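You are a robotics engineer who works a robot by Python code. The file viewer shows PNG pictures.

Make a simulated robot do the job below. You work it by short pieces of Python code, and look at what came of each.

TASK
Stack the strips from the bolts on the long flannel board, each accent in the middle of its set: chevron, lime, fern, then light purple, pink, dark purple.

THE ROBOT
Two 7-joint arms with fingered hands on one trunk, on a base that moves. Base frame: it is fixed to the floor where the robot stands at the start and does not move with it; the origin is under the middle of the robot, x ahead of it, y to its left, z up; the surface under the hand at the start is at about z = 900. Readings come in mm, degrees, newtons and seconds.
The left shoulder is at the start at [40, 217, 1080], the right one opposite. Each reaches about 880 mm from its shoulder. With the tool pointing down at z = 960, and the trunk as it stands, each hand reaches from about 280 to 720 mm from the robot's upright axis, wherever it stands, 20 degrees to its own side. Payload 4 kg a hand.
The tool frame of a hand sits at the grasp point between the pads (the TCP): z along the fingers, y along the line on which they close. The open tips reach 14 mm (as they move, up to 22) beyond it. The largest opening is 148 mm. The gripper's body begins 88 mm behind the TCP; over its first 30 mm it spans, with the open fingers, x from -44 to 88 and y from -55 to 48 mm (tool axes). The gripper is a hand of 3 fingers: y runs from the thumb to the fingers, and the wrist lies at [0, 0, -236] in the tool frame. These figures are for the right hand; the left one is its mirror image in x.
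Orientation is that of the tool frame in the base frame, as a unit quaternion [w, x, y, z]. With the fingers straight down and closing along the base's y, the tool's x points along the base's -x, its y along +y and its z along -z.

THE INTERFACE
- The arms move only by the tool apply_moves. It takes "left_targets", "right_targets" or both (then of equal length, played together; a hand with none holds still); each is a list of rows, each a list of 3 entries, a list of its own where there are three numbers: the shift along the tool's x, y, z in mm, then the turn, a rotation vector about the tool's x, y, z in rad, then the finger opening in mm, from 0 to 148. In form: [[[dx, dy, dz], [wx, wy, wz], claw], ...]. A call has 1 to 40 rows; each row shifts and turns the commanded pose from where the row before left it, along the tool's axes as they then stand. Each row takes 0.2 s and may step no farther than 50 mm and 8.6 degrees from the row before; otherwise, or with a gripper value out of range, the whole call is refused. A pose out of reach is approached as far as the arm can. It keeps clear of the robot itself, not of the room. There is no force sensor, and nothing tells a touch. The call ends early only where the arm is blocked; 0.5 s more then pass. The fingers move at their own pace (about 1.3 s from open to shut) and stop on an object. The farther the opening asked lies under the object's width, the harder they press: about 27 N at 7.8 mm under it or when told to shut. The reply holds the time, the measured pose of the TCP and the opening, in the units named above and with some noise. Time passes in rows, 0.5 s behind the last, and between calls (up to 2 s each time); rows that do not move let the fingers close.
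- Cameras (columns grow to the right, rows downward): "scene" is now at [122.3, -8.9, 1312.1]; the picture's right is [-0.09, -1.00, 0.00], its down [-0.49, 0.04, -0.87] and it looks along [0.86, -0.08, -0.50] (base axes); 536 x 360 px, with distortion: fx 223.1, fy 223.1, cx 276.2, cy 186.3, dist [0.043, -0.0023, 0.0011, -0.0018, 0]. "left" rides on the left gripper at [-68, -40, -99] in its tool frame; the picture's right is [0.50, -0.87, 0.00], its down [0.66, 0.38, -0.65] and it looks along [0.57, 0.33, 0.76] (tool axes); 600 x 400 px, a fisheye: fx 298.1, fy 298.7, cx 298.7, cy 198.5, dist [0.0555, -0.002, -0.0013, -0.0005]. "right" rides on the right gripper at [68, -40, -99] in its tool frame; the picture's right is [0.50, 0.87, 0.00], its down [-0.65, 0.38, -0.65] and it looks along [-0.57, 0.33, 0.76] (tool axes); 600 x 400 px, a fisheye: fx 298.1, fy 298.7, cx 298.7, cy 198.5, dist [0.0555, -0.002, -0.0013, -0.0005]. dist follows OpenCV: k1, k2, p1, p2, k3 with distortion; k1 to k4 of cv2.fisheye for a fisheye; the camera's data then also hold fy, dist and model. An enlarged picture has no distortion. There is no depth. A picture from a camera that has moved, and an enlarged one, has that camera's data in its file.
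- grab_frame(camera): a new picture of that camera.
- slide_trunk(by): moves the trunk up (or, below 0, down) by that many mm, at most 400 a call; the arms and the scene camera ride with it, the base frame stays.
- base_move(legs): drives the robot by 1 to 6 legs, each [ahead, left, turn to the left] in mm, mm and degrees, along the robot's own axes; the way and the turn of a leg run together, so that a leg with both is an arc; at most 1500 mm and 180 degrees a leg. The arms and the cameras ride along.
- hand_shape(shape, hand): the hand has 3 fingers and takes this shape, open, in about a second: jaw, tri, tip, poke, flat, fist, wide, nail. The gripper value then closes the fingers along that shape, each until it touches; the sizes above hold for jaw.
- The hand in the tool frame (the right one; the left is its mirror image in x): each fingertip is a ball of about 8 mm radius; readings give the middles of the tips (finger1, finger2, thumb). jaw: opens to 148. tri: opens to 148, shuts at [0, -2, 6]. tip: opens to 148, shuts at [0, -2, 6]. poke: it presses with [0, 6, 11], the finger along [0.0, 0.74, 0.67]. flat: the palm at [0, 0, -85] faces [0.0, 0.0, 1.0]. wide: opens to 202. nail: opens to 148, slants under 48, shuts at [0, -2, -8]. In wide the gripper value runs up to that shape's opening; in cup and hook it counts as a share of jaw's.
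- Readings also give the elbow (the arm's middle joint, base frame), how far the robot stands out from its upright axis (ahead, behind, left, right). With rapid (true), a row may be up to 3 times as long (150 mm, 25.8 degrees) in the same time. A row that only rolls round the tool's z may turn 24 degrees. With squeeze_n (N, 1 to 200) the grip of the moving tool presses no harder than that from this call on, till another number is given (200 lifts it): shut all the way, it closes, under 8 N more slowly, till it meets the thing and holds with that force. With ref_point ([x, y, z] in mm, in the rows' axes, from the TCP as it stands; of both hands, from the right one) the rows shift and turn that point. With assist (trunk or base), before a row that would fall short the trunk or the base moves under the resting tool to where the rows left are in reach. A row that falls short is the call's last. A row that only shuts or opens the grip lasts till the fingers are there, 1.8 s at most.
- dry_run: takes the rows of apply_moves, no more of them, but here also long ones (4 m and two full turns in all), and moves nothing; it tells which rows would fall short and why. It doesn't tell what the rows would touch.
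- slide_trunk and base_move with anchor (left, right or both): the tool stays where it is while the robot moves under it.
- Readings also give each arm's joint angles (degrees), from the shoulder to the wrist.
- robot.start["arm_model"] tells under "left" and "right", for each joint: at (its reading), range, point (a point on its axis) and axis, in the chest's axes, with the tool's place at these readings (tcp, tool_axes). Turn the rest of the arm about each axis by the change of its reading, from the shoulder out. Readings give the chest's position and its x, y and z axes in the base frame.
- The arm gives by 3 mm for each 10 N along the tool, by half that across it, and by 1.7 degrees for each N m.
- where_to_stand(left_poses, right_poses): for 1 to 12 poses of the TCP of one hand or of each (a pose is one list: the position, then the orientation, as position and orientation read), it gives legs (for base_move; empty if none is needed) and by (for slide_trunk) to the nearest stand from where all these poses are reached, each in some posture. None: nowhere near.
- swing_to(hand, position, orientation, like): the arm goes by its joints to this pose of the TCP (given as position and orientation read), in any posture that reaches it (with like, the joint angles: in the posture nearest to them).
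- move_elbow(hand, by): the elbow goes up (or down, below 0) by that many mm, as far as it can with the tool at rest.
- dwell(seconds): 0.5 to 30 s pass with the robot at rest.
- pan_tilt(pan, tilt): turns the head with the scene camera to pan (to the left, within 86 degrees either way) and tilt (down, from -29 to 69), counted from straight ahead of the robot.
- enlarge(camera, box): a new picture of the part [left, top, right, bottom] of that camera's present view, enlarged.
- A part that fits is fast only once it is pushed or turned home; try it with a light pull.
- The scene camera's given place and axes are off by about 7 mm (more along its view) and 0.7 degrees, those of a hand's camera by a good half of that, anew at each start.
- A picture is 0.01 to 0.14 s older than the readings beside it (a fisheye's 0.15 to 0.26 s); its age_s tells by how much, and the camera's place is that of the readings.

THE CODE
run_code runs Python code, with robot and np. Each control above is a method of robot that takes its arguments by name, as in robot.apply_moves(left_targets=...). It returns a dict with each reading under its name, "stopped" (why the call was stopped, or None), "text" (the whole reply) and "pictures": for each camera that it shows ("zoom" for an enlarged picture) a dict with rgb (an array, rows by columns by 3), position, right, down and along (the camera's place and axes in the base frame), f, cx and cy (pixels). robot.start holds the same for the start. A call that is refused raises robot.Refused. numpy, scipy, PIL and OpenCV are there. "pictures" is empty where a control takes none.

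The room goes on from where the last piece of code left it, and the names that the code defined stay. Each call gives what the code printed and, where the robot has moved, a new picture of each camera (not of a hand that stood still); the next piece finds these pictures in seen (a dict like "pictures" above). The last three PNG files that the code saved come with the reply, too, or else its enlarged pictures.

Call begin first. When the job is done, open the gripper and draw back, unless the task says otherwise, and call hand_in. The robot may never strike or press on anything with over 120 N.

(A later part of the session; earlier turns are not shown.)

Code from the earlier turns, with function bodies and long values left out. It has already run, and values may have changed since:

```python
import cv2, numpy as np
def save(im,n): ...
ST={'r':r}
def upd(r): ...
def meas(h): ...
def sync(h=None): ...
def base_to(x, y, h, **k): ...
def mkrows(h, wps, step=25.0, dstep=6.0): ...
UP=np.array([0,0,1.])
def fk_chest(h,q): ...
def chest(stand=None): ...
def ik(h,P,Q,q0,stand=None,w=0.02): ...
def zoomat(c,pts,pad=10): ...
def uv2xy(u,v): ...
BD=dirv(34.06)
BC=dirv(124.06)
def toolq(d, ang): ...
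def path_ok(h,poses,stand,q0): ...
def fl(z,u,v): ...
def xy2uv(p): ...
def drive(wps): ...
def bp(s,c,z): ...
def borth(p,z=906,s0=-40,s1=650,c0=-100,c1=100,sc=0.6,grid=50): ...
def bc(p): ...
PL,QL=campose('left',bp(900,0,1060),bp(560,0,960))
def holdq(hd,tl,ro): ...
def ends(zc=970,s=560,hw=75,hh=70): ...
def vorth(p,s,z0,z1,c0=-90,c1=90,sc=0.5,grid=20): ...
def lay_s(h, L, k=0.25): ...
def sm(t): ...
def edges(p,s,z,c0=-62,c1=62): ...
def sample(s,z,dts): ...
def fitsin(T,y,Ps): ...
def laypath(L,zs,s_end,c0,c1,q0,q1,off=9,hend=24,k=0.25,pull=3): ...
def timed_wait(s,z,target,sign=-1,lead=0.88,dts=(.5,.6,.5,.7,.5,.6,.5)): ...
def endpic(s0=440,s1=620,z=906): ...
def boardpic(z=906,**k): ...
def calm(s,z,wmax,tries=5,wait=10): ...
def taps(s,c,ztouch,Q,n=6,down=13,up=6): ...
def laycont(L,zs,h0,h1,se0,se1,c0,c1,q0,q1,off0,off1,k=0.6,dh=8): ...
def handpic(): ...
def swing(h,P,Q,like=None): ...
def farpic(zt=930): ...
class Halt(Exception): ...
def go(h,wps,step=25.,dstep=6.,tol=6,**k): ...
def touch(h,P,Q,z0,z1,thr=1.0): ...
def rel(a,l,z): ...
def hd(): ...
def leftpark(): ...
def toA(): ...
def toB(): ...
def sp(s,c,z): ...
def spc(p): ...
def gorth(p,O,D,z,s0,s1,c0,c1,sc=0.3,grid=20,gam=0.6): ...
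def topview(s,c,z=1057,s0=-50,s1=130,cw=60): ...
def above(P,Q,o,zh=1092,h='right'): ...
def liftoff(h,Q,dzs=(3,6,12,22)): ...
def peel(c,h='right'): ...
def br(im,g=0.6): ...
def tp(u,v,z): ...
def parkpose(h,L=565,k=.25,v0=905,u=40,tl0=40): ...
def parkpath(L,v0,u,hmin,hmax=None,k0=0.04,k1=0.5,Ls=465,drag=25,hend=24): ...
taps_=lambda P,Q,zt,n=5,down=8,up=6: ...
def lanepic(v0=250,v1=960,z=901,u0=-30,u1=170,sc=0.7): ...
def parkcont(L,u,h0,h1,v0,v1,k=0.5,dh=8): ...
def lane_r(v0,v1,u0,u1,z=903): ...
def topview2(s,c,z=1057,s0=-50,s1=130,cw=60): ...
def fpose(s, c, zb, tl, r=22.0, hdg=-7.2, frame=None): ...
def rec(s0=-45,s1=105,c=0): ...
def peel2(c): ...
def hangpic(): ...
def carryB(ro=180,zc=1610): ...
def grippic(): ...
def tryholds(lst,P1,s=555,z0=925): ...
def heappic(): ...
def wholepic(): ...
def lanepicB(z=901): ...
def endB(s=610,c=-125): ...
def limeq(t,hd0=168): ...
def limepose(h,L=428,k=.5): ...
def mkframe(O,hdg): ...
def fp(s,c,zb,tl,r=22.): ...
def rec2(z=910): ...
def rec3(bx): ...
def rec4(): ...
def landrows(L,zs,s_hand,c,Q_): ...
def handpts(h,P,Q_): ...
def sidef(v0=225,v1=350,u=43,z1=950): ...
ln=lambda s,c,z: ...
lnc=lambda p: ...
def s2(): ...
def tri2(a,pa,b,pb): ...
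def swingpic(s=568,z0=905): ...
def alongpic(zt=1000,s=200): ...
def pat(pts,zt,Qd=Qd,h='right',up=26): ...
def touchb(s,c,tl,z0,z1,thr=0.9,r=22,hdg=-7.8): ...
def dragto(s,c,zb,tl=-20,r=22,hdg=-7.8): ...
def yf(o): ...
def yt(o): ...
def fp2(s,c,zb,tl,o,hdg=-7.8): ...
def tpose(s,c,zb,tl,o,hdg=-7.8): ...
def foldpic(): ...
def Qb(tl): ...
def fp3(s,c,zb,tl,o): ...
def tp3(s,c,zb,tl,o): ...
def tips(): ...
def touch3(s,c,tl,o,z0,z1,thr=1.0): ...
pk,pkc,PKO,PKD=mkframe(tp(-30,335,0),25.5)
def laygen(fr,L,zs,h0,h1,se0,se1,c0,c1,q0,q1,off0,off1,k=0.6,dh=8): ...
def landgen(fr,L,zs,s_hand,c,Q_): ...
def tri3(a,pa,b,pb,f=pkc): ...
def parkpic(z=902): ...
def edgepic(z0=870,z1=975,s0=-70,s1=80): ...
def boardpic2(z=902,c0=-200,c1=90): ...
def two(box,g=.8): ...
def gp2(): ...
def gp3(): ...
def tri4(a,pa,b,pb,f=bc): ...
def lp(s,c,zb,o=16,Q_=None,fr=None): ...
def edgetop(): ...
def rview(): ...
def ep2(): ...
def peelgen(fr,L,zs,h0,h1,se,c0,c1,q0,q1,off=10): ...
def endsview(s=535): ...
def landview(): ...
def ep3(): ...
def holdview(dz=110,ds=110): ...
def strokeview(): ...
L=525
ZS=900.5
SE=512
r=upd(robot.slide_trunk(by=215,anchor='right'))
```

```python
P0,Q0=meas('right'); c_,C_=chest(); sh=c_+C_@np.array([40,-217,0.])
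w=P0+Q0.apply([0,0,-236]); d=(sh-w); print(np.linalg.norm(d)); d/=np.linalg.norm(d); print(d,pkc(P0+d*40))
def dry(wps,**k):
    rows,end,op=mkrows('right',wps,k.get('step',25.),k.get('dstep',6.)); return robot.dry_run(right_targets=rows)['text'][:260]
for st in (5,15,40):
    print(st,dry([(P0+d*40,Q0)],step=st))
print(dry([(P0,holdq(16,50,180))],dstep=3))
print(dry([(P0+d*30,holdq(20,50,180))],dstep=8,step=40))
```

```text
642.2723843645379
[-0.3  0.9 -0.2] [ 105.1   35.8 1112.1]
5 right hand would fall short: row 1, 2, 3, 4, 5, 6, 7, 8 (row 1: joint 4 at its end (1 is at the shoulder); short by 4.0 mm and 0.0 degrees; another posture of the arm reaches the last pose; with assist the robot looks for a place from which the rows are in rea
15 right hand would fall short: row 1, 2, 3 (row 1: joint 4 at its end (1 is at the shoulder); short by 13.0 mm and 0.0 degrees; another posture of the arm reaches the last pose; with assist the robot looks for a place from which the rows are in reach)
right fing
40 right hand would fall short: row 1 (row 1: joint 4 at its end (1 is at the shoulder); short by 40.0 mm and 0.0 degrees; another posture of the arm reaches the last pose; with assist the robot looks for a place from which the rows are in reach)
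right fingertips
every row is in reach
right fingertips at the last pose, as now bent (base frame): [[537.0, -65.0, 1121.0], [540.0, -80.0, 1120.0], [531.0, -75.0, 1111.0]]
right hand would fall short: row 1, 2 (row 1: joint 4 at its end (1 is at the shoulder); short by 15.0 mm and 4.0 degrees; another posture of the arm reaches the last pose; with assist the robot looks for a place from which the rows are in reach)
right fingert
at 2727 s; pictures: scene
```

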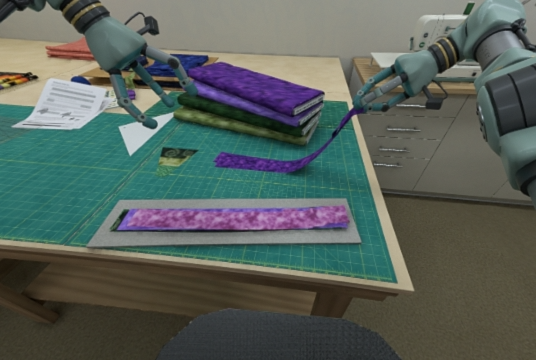

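```python
go('right',[(P0,holdq(16,50,180))],dstep=3); print(ST['r']['right_joint angles'], pkc(meas('right')[0]))
print(dry(peelgen(pk,L,ZS,220,260,SE,-3,40,(16,50,180),(16,50,180),10)))
```

```text
!! off by [ 2.9 -5.   2.2]
[103.0, 11.5, -38.4, 0.4, 138.3, -133.0, -36.1] [  99.8   -8.6 1123. ]
right hand would fall short: row 1, 2, 3, 4, 5 (row 1: joint 4 at its end (1 is at the shoulder); short by 9.0 mm and 0.0 degrees; another posture of the arm reaches the last pose; with assist the robot looks for a place from which the rows are in reach)
right
at 2728 s; pictures: scene, right
```

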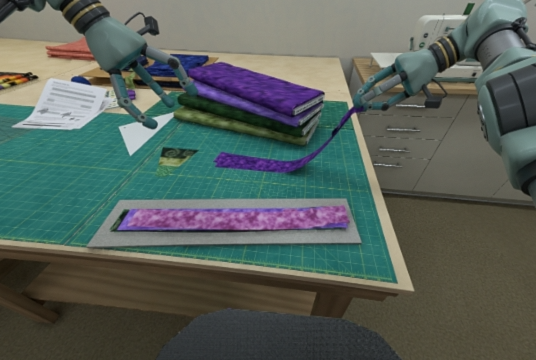

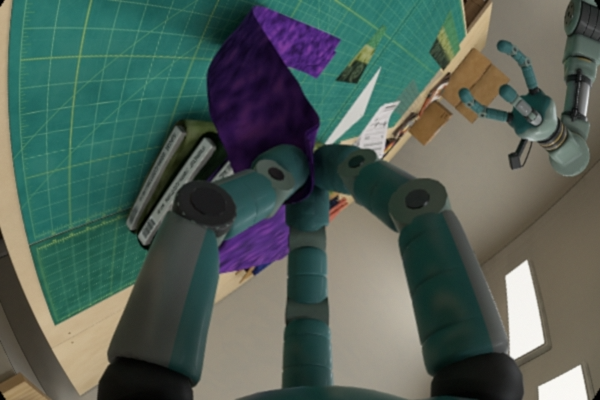

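```python
sync('right'); q0=np.array(ST['r']['right_joint angles'])
Pt,Qt=pk(122,25,1145),holdq(18,50,180)
s0=q0.copy(); s0[3]=40
q1,e,m_=ik('right',Pt,Qt,s0); print(np.round(q1,1),e,m_)
c_,C_=chest()
for t in np.linspace(0,1,7):
    p,R,_=fk_chest('right',q0+(q1-q0)*t); print(np.round(pkc(c_+C_@p),1))
```

```text
[  87.9   26.9  -41.6   58.4  139.3 -116.7   -4.5] 0.018741637560459268 24.684438267927817
[  98.3   -5.  1126.2]
[  97.5  -13.8 1134.2]
[  98.7  -17.1 1140.8]
[ 101.9  -14.9 1145.7]
[ 107.    -7.1 1148.3]
[ 113.8    6.2 1148.2]
[ 122.   25. 1145.]
at 2728 s; pictures: none, as the robot has not moved
```

```python
r=swing('right',Pt,Qt,like=q1); print(r['stopped'],r['right_joint angles'],pkc(meas('right')[0]),r['right_opening'],r['time_s'])
save(holdview(240,200),'a.png')
```

```text
None [87.8, 27.4, -41.4, 59.8, 139.6, -116.6, -3.7] [ 122.4   24.8 1144.2] 0.0 2732.1
at 2732 s; pictures: scene, right, a.png
```

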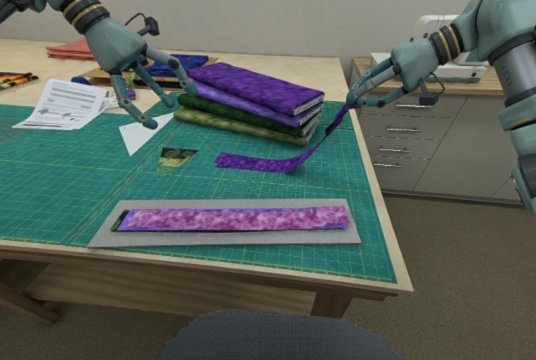

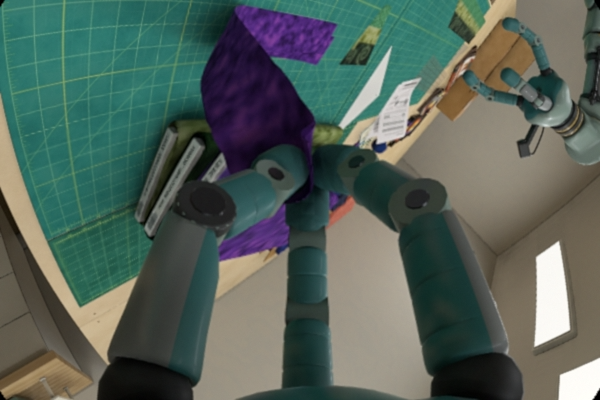

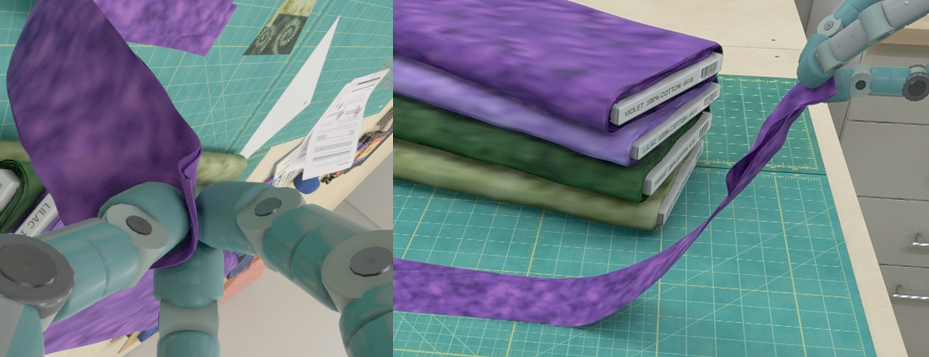

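```python
r=upd(robot.slide_trunk(by=203,anchor='right')); print(r['stopped'],r['chest position'],r['right_joint angles']); sync()
go('right',peelgen(pk,L,ZS,246,350,SE,25,40,(18,50,180),(20,52,180),5),dstep=3); print(ST['r']['right_joint angles'])
r=base_to(*uv2xy(330,-345),-61.5,anchor='right'); print(r['stopped'],xy2uv(r['robot x, y, heading'])); sync()
upd(robot.pan_tilt(pan=5,tilt=52))
go('left',[(PL+UP*90,QL,148),(PL,QL)],step=30)
print(ST['r']['right_joint angles'], pkc(meas('right')[0]), ST['r']['chest position'])
```

```text
None [355.3, 577.1, 1331.9] [62.6, 29.3, -36.3, 69.4, 123.9, -101.7, -21.1]
[74.5, 20.7, -41.6, 72.7, 123.8, -100.2, -6.3]
None [ 327.8 -344.9]
[75.3, 31.9, -39.0, 64.6, 137.1, -111.1, -14.9] [ 232.9   39.6 1251.1] [472.6, 648.1, 1331.0]
at 2750 s; pictures: scene, right, left
```

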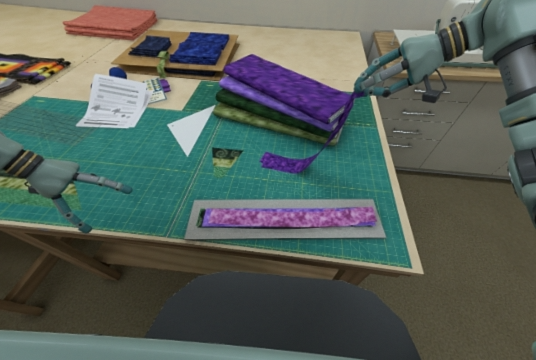

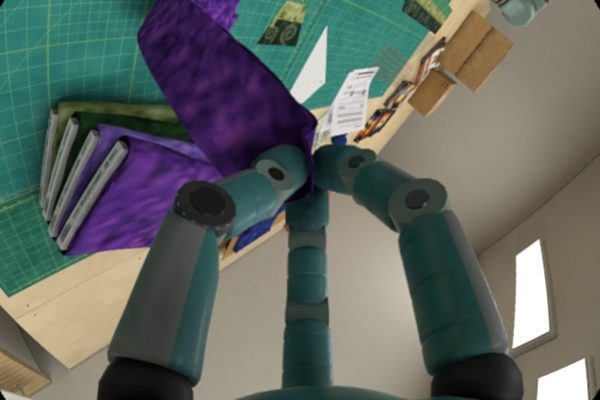

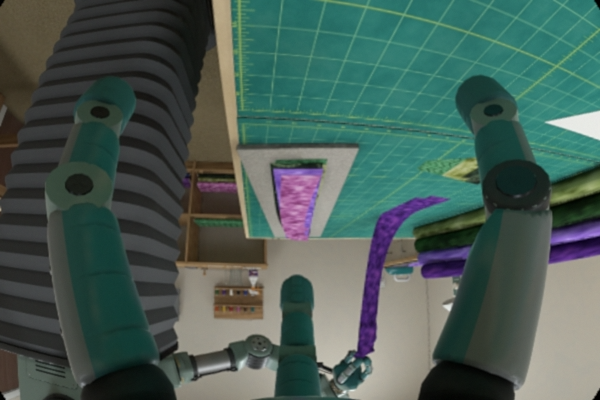

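```python
go('right',peelgen(pk,L,ZS,350,470,SE,40,45,(20,52,180),(22,50,180),15)+[(pk(415,50,1440),holdq(22,48,180),None,6),(pk(425,60,1478),holdq(22,46,180),None,6)])
robot.dwell(seconds=1); print(ST['r']['right_joint angles'], bc(meas('right')[0]), ST['r']['chest position'])
p=meas('right')[0]
z1=zoomat('scene',[p+UP*30,p-UP*560+BD*50,p-UP*560-BD*50],3); z2=zoomat('left',[p+UP*30,p-UP*560+BC*50,p-UP*560-BC*50],3)
save(br(z1['rgb'],.6),'a.png'); save(br(z2['rgb'][::-1,::-1],.6),'b.png')
```

```text
[118.1, -5.7, -43.5, 4.5, 136.3, -124.5, -13.2] [ 314.  -167.1 1478.8] [473.5, 649.0, 1329.5]
at 2757 s; pictures: scene, right, a.png, b.png
```

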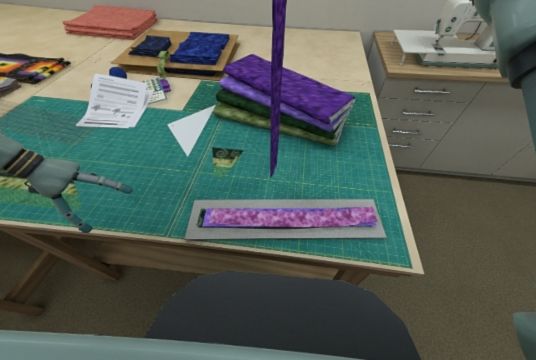

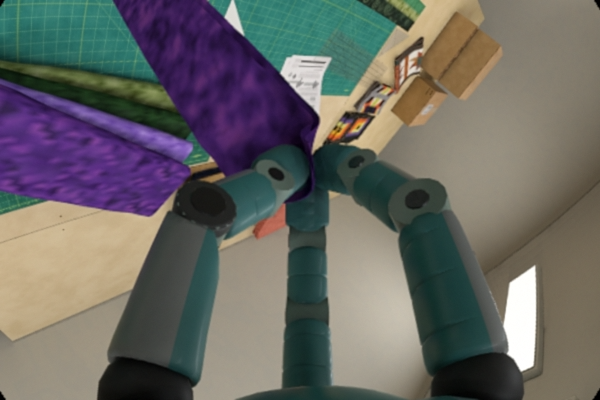

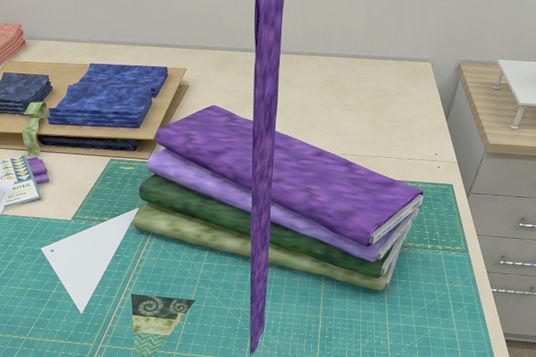

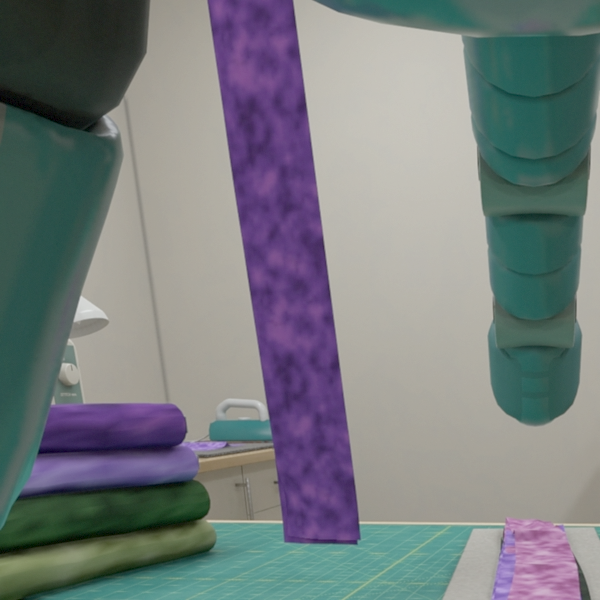

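```python
sync('right')
W=[(bp(430,-40,1482),holdq(26,48,180)),(bp(500,-5,1475),holdq(28,46,180))]
print(dry(W,step=8,dstep=2))
print(dry([(bp(330,-130,1478),holdq(22,46,180))],step=8,dstep=2))
```

```text
every row is in reach
right fingertips at the last pose, as now bent (base frame): [[865.0, 372.0, 1475.0], [872.0, 359.0, 1474.0], [861.0, 361.0, 1465.0]]
every row is in reach
right fingertips at the last pose, as now bent (base frame): [[795.0, 173.0, 1477.0], [800.0, 159.0, 1476.0], [790.0, 162.0, 1468.0]]
at 2759 s; pictures: scene
```

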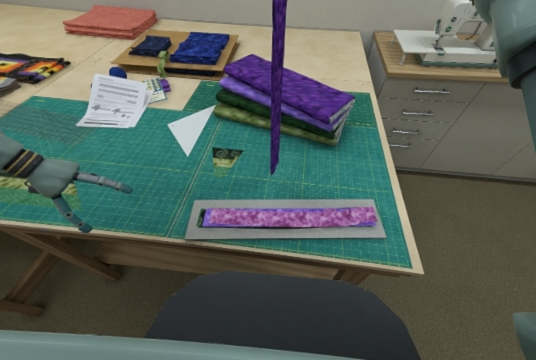

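```python
go('right',W,step=7,dstep=2); print(ST['r']['right_joint angles'])
r=base_to(*uv2xy(480,-340),-61.5,anchor='both'); print(r['stopped']); sync()
Qh=holdq(28,42,180)
go('right',[(bp(545,0,1462),Qh,None,14)])
robot.dwell(seconds=1.5)
save(swingpic(552,915),'a.png')
a,b,im=ends(950,550,60,50); save(br(im,.7),'b.png'); print(bc(meas('right')[0]), ST['r']['right_joint angles'])
```

```text
[106.0, -4.3, -48.3, 71.2, 132.2, -105.1, 28.6]
None
[ 545.6    0.7 1463.3] [105.3, 11.5, -50.1, 88.0, 143.5, -109.1, 35.0]
at 2781 s; pictures: scene, right, a.png, b.png
```

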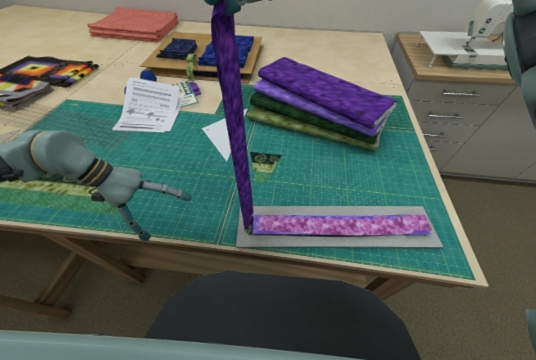

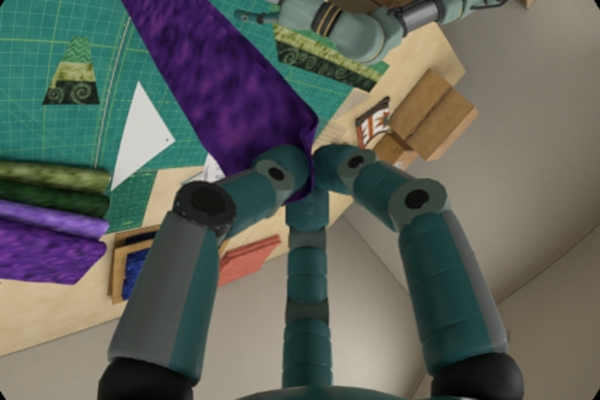

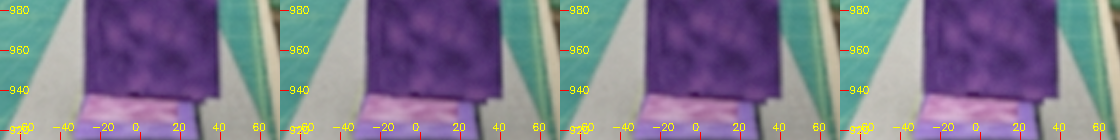

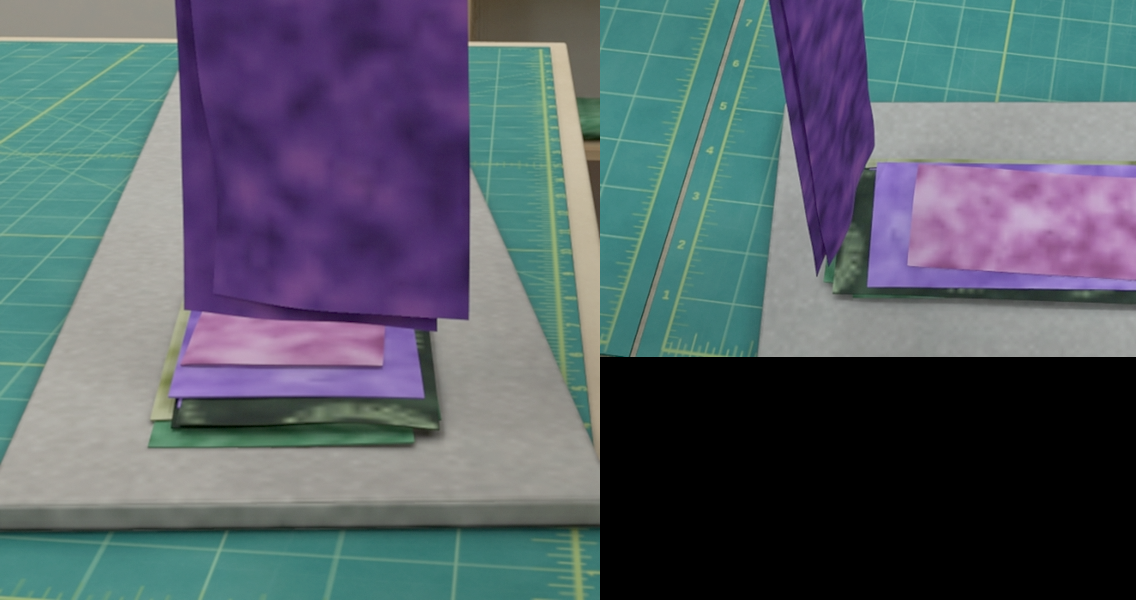

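```python
print('upper +c',tri2(a,(817,276),b,(468,319)))
print('lower +c',tri2(a,(829,264),b,(437,331)))
print('lower -c',tri2(a,(874,146),b,(185,309)))
print('pink end',tri2(a,(908,265),b,(384,364)),tri2(a,(918,166),b,(181,364)))
print('lilac end',tri2(a,(868,286),b,(424,397)),tri2(a,(876,163),b,(169,397)))
```

```text
upper +c (array([571. ,  37.8, 942.1]), [1.9, 1.9])
lower +c (array([566.9,  30.7, 938. ]), [1.4, 1.4])
lower -c (array([550.8, -28.9, 937.9]), [1.8, 1.8])
pink end (array([534.4,  20.4, 917.3]), [1.8, 1.8]) (array([531.9, -31.6, 916.3]), [2.3, 2.3])
lilac end (array([551.8,  29.5, 915.2]), [1.8, 1.8]) (array([551.7, -33.4, 915.3]), [1.9, 1.9])
at 2781 s; pictures: none, as the robot has not moved
```

```python
Qh=holdq(42,42,180)
go('right',[(bp(540,-3,1458),Qh,None,24)])
robot.dwell(seconds=1.5)
save(swingpic(552,915),'a.png')
a,b,im=ends(950,550,60,50); save(br(im,.7),'b.png'); print(bc(meas('right')[0]), ST['r']['right_joint angles'])
```

```text
[ 539.3   -4.3 1457.4] [103.5, 9.2, -48.7, 79.4, 153.4, -116.7, 21.9]
at 2790 s; pictures: scene, right, a.png, b.png
```

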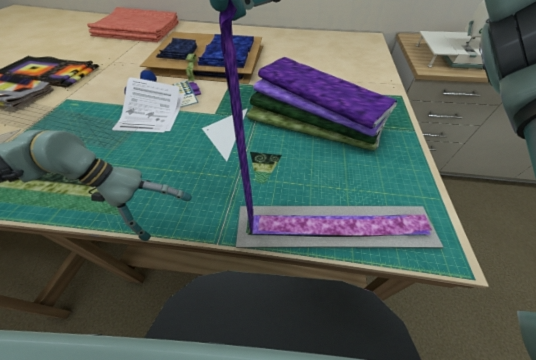

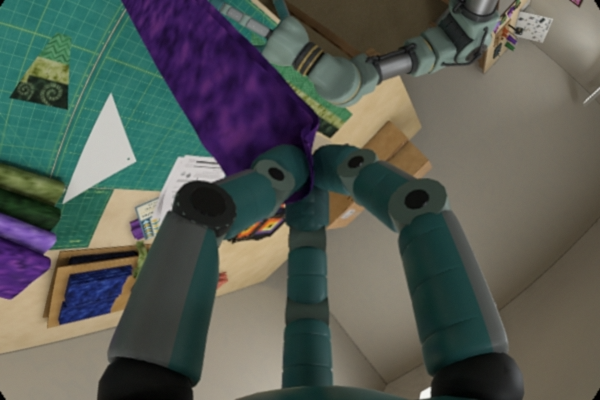

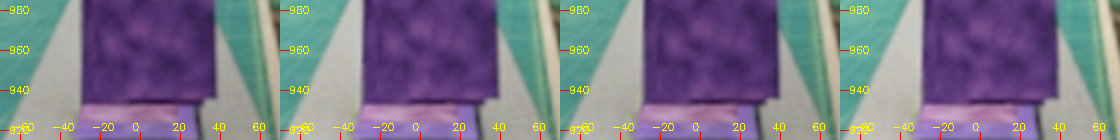

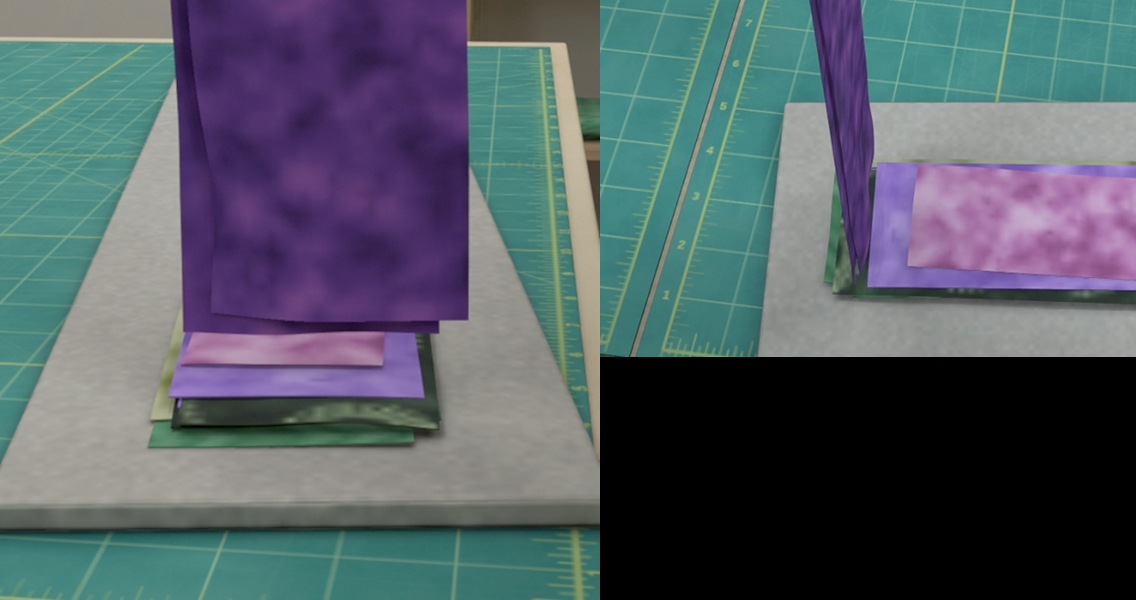

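```python
L=525; ZS=915.5
go('right',[(bp(546,-6,1457),Qh,None,14)]); robot.dwell(seconds=1)
save(swingpic(556,915),'a.png')
go('right',landrows(L,ZS,546,-6,Qh))
robot.dwell(seconds=.5); o=[landview()]
save(np.vstack(o),'c.png'); save(endpic(420,600,918),'b.png'); print(bc(meas('right')[0]), ST['r']['right_joint angles'])
```

```text
[ 430.9   -5.9 1382.3] [92.1, 25.0, -46.3, 93.5, 156.7, -118.8, 18.2]
at 2799 s; pictures: scene, right, a.png, c.png, b.png
```

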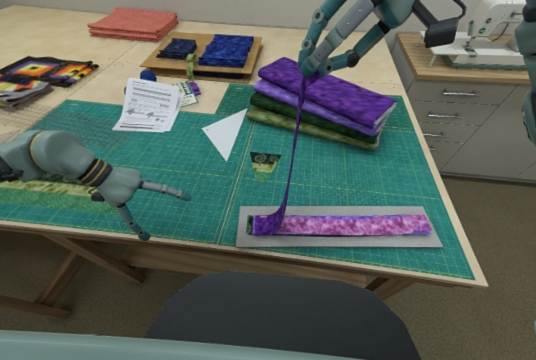

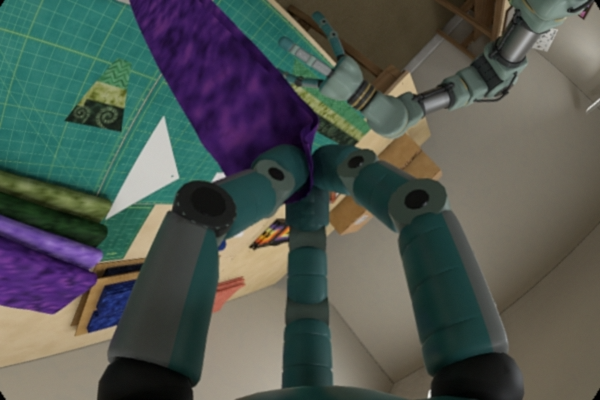

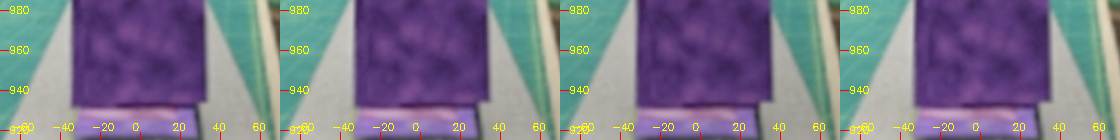

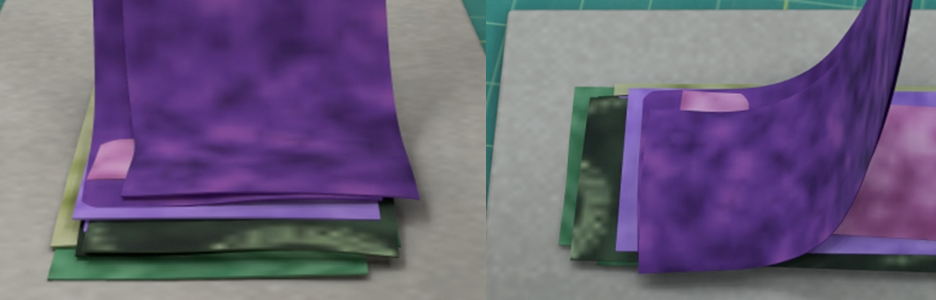

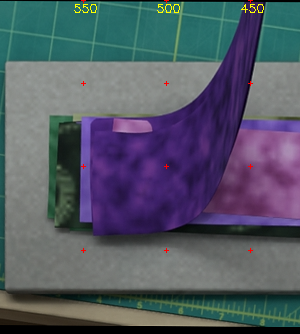

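```python
W=landrows(L,ZS,546,-6,Qh)[::-1]
go('right',[(w[0],w[1],None,2) for w in W[1:]])
go('right',[(bp(546,-6,1457),Qh,None,4),(bp(552,-11,1457),Qh,None,12)]); robot.dwell(seconds=.5)
save(swingpic(562,915),'a.png')
a,b,im=ends(950,550,60,50); save(br(im,.7),'b.png'); print(bc(meas('right')[0]))
```

```text
[ 552.5  -10.5 1455.8]
at 2810 s; pictures: scene, right, a.png, b.png
```

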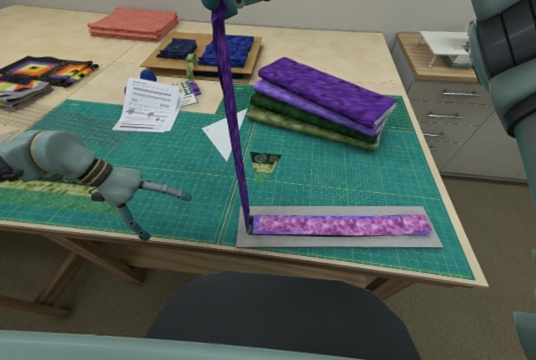

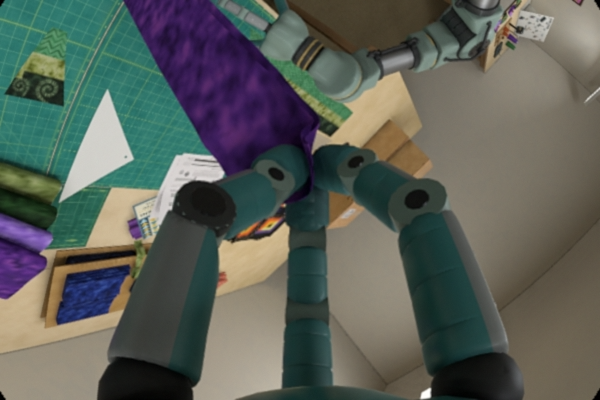

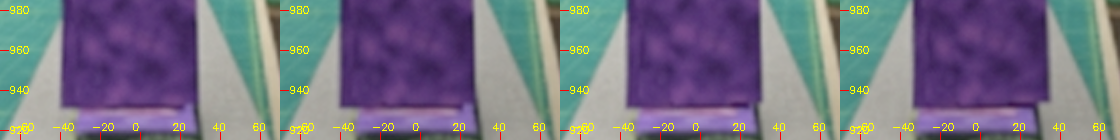

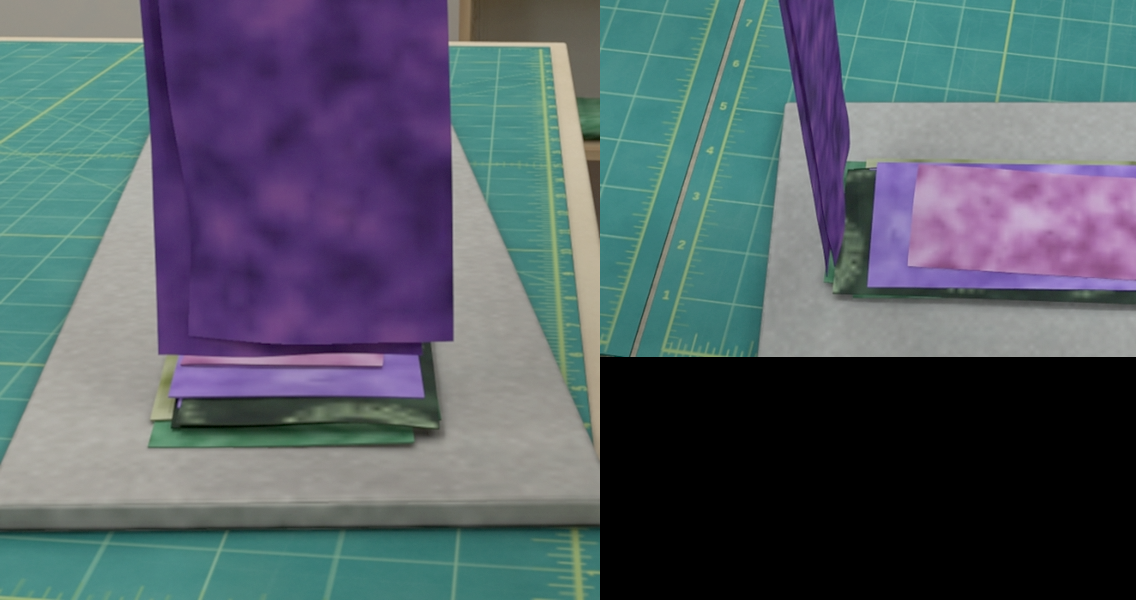

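```python
taps(551,-11,1438,Qh,n=2,down=3,up=10)
go('right',[(bp(551,-11,1456),Qh,None,3)]); robot.dwell(seconds=.5)
save(swingpic(562,915),'a.png')
go('right',landrows(L,ZS,551,-11,Qh))
robot.dwell(seconds=.5); o=[landview()]
save(np.vstack(o),'c.png'); save(endpic(420,600,918),'b.png'); print(bc(meas('right')[0]), ST['r']['right_joint angles'])
```

```text
[ 436.6   -9.9 1382. ] [91.9, 23.9, -46.2, 92.3, 156.0, -119.3, 18.0]
at 2820 s; pictures: scene, right, a.png, c.png, b.png
```

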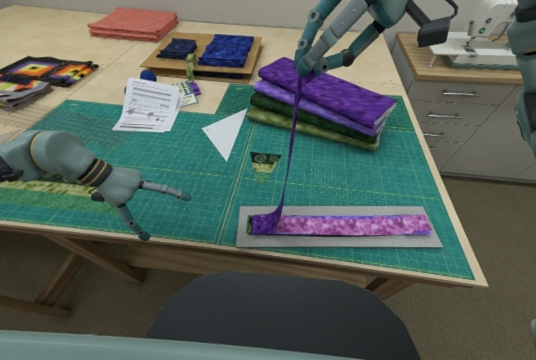

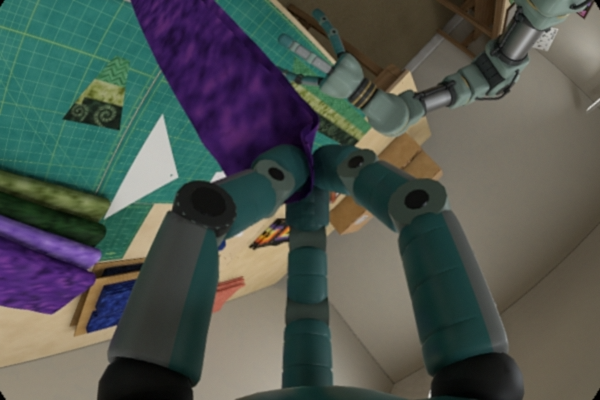

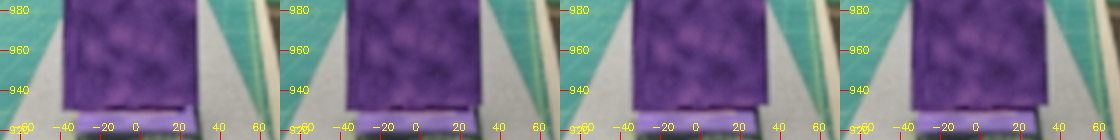

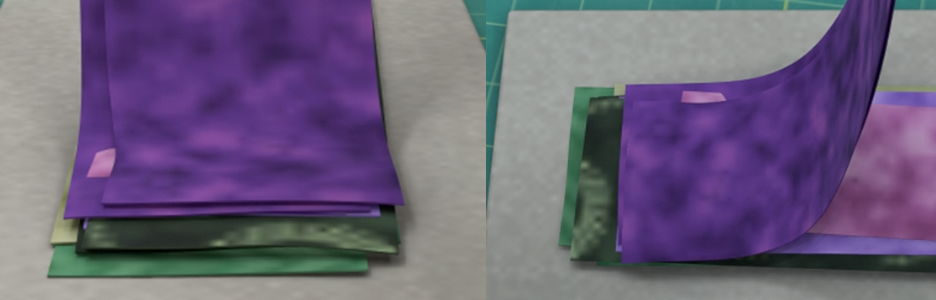

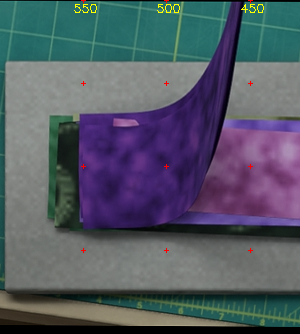

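```python
h0=L-56; off0=552-437-lay_s(h0,L,.35); print(off0)
go('right',laycont(L,ZS+1,h0-1,370,552,552,-11,-7,(42,42,180),(40,43,180),off0,0,k=0.35))
robot.dwell(seconds=.5)
save(boardpic(918),'a.png'); save(alongpic(),'b.png'); print(bc(meas('right')[0]), ST['r']['right_joint angles'])
```

```text
7.604294054965067
[ 310.9   -6.1 1285. ] [75.1, 41.9, -40.0, 100.3, 157.8, -121.6, 6.2]
at 2824 s; pictures: scene, right, a.png, b.png
```

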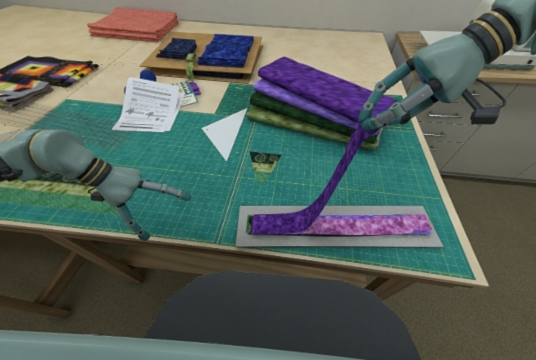

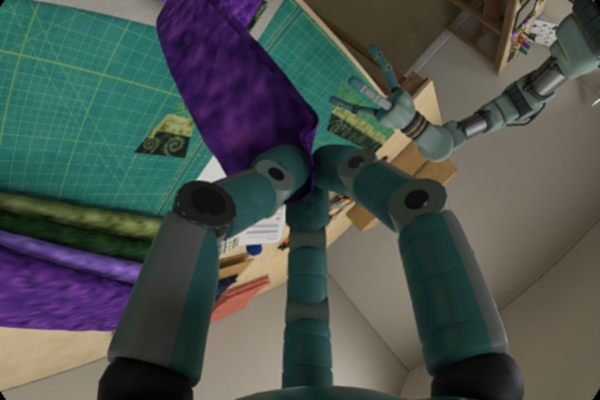

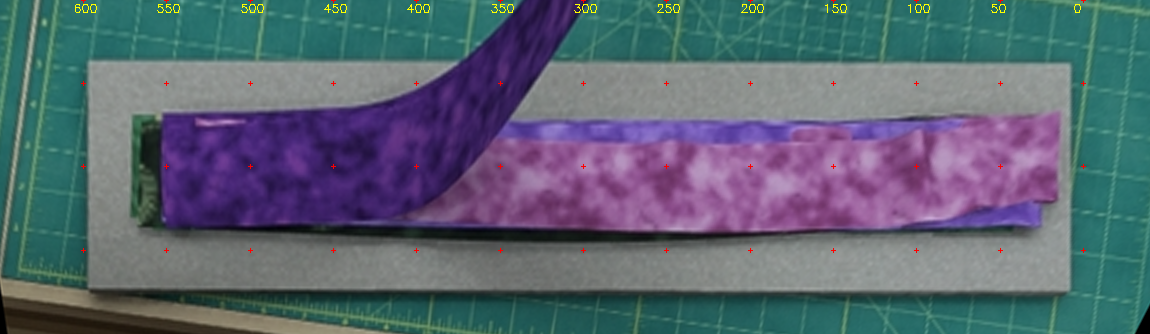

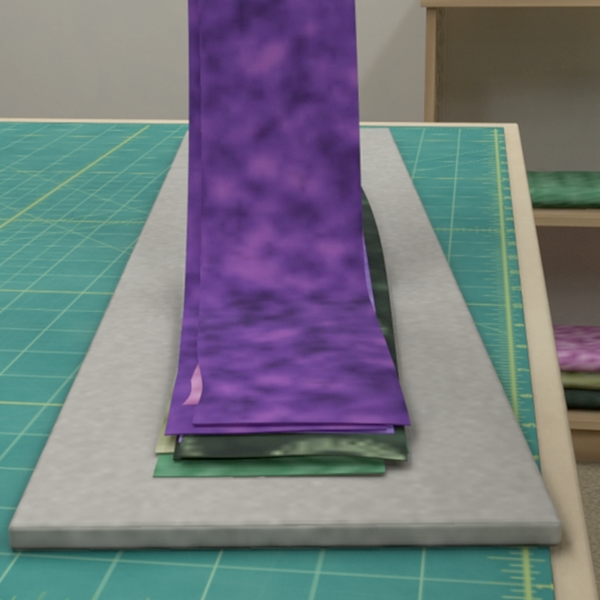

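```python
go('right',[(bp(311,2,1286),holdq(36,43,180),None,4)])
go('right',laycont(L,ZS+1,370,260,552,552,2,6,(36,43,180),(34,45,180),0,0,k=0.35))
robot.dwell(seconds=.5)
save(boardpic(918),'a.png'); save(alongpic(s=150),'b.png'); print(bc(meas('right')[0]), ST['r']['right_joint angles'])
```

```text
[ 191.1    6.4 1174.2] [50.0, 54.4, -25.7, 98.6, 153.4, -122.0, -12.4]
at 2830 s; pictures: scene, right, a.png, b.png
```

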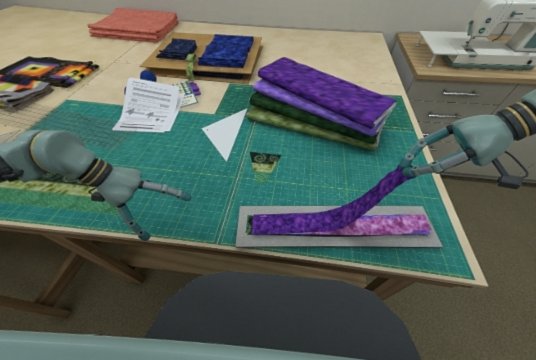

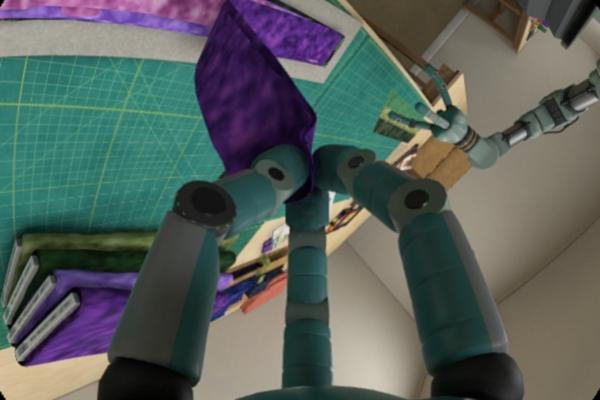

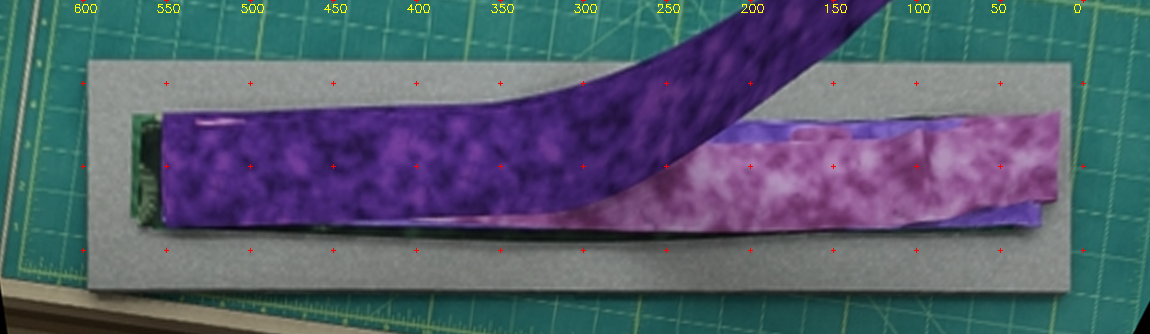

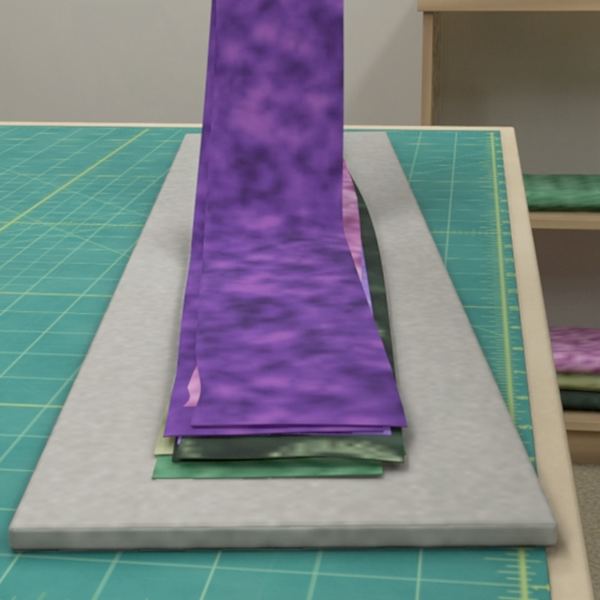

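```python
up=laycont(L,ZS+1,462,260,552,552,0,6,(38,42,180),(34,45,180),5,0,k=0.35)[::-1][1:]+[(bp(552-lay_s(462,L,.35)-5,0,ZS+1+462),holdq(38,42,180),None,1)]
go('right',up)
go('right',[(bp(552-lay_s(462,L,.35)-5,7,ZS+1+462),holdq(34,42,180),None,6)])
o=[endpic(380,600,918)]
go('right',laycont(L,ZS+1,462,350,552,552,7,11,(34,42,180),(33,43,180),5,0,k=0.35))
robot.dwell(seconds=.5)
save(boardpic(918),'a.png'); save(alongpic(s=150),'b.png'); save(o[0],'c.png'); print(bc(meas('right')[0]), ST['r']['right_joint angles'])
```

```text
[ 287.1   12.3 1265.6] [68.0, 47.7, -34.9, 108.6, 152.7, -117.2, 8.6]
at 2842 s; pictures: scene, right, a.png, b.png, c.png
```

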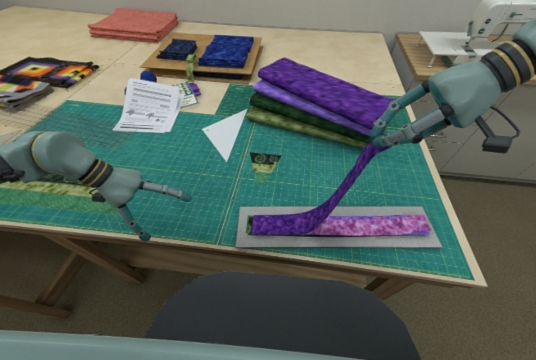

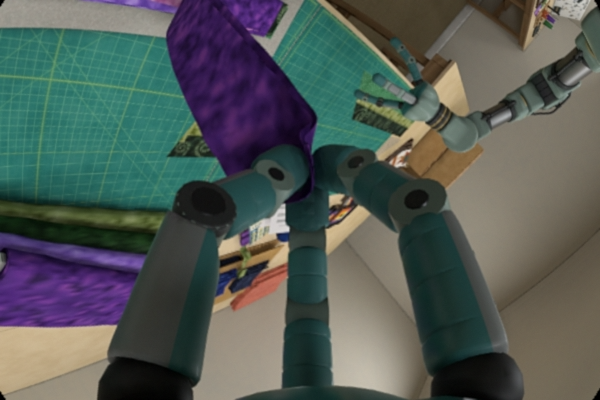

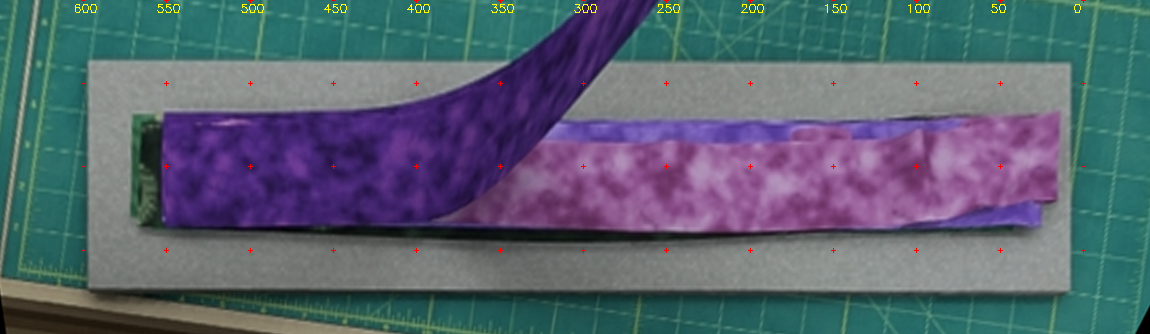

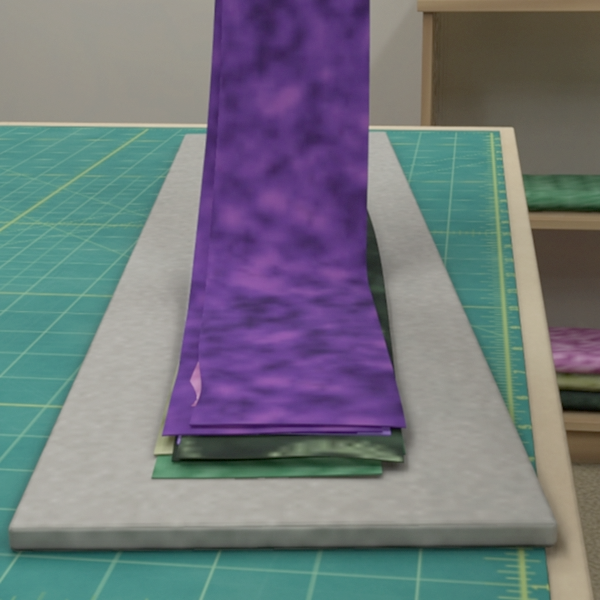

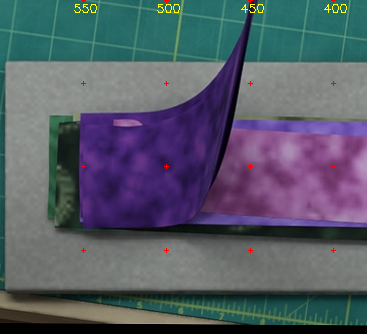

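```python
go('right',laycont(L,ZS+2,349,200,552,552,11,12,(33,43,180),(32,45,180),0,0,k=0.35))
robot.dwell(seconds=.5)
save(boardpic(919),'a.png'); save(alongpic(s=120),'b.png'); print(bc(meas('right')[0]), ST['r']['right_joint angles'])
```

```text
[ 137.    11.4 1116.5] [39.4, 57.1, -20.3, 92.2, 150.8, -122.2, -24.0]
at 2847 s; pictures: scene, right, a.png, b.png
```

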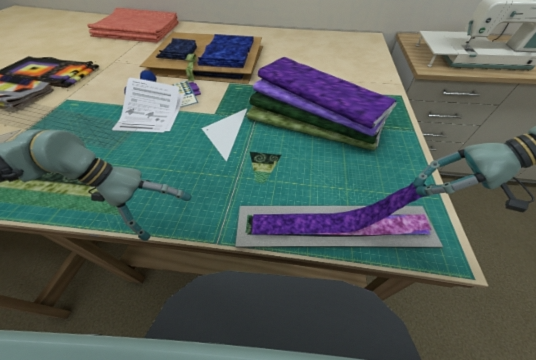

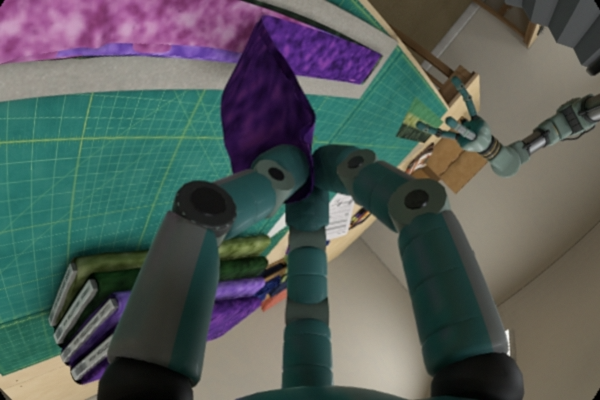

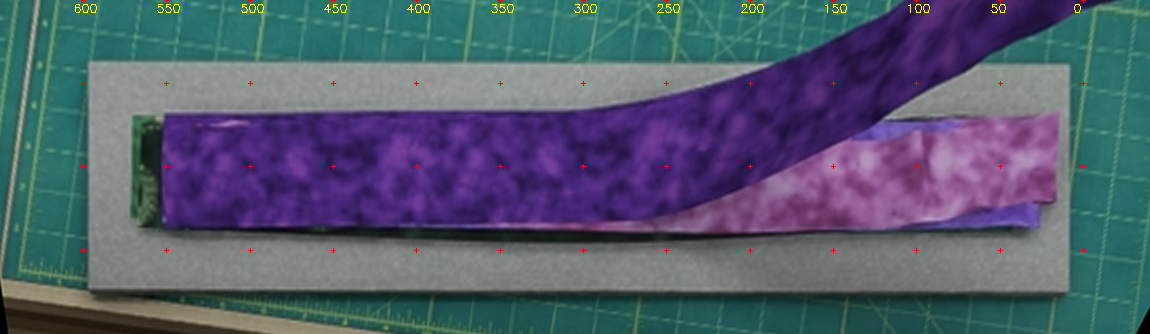

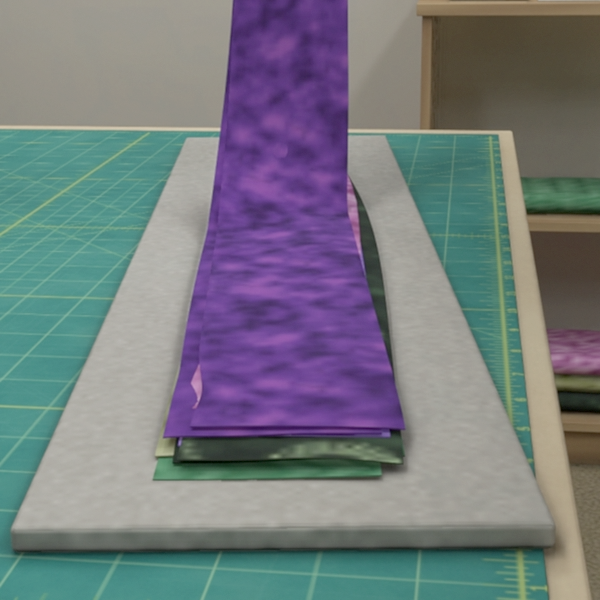

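```python
go('right',laycont(L,ZS+2,200,90,552,553,12,11,(32,45,180),(33,45,180),0,0,k=0.35))
robot.dwell(seconds=.5)
save(boardpic(919),'a.png'); save(alongpic(s=70),'b.png'); save(foldpic(),'c.png'); print(bc(meas('right')[0]), ST['r']['right_joint angles'])
```

```text
[  59.5   12.7 1007.1] [33.0, 51.8, -15.6, 69.2, 144.4, -129.9, -45.3]
at 2851 s; pictures: scene, right, a.png, b.png, c.png
```

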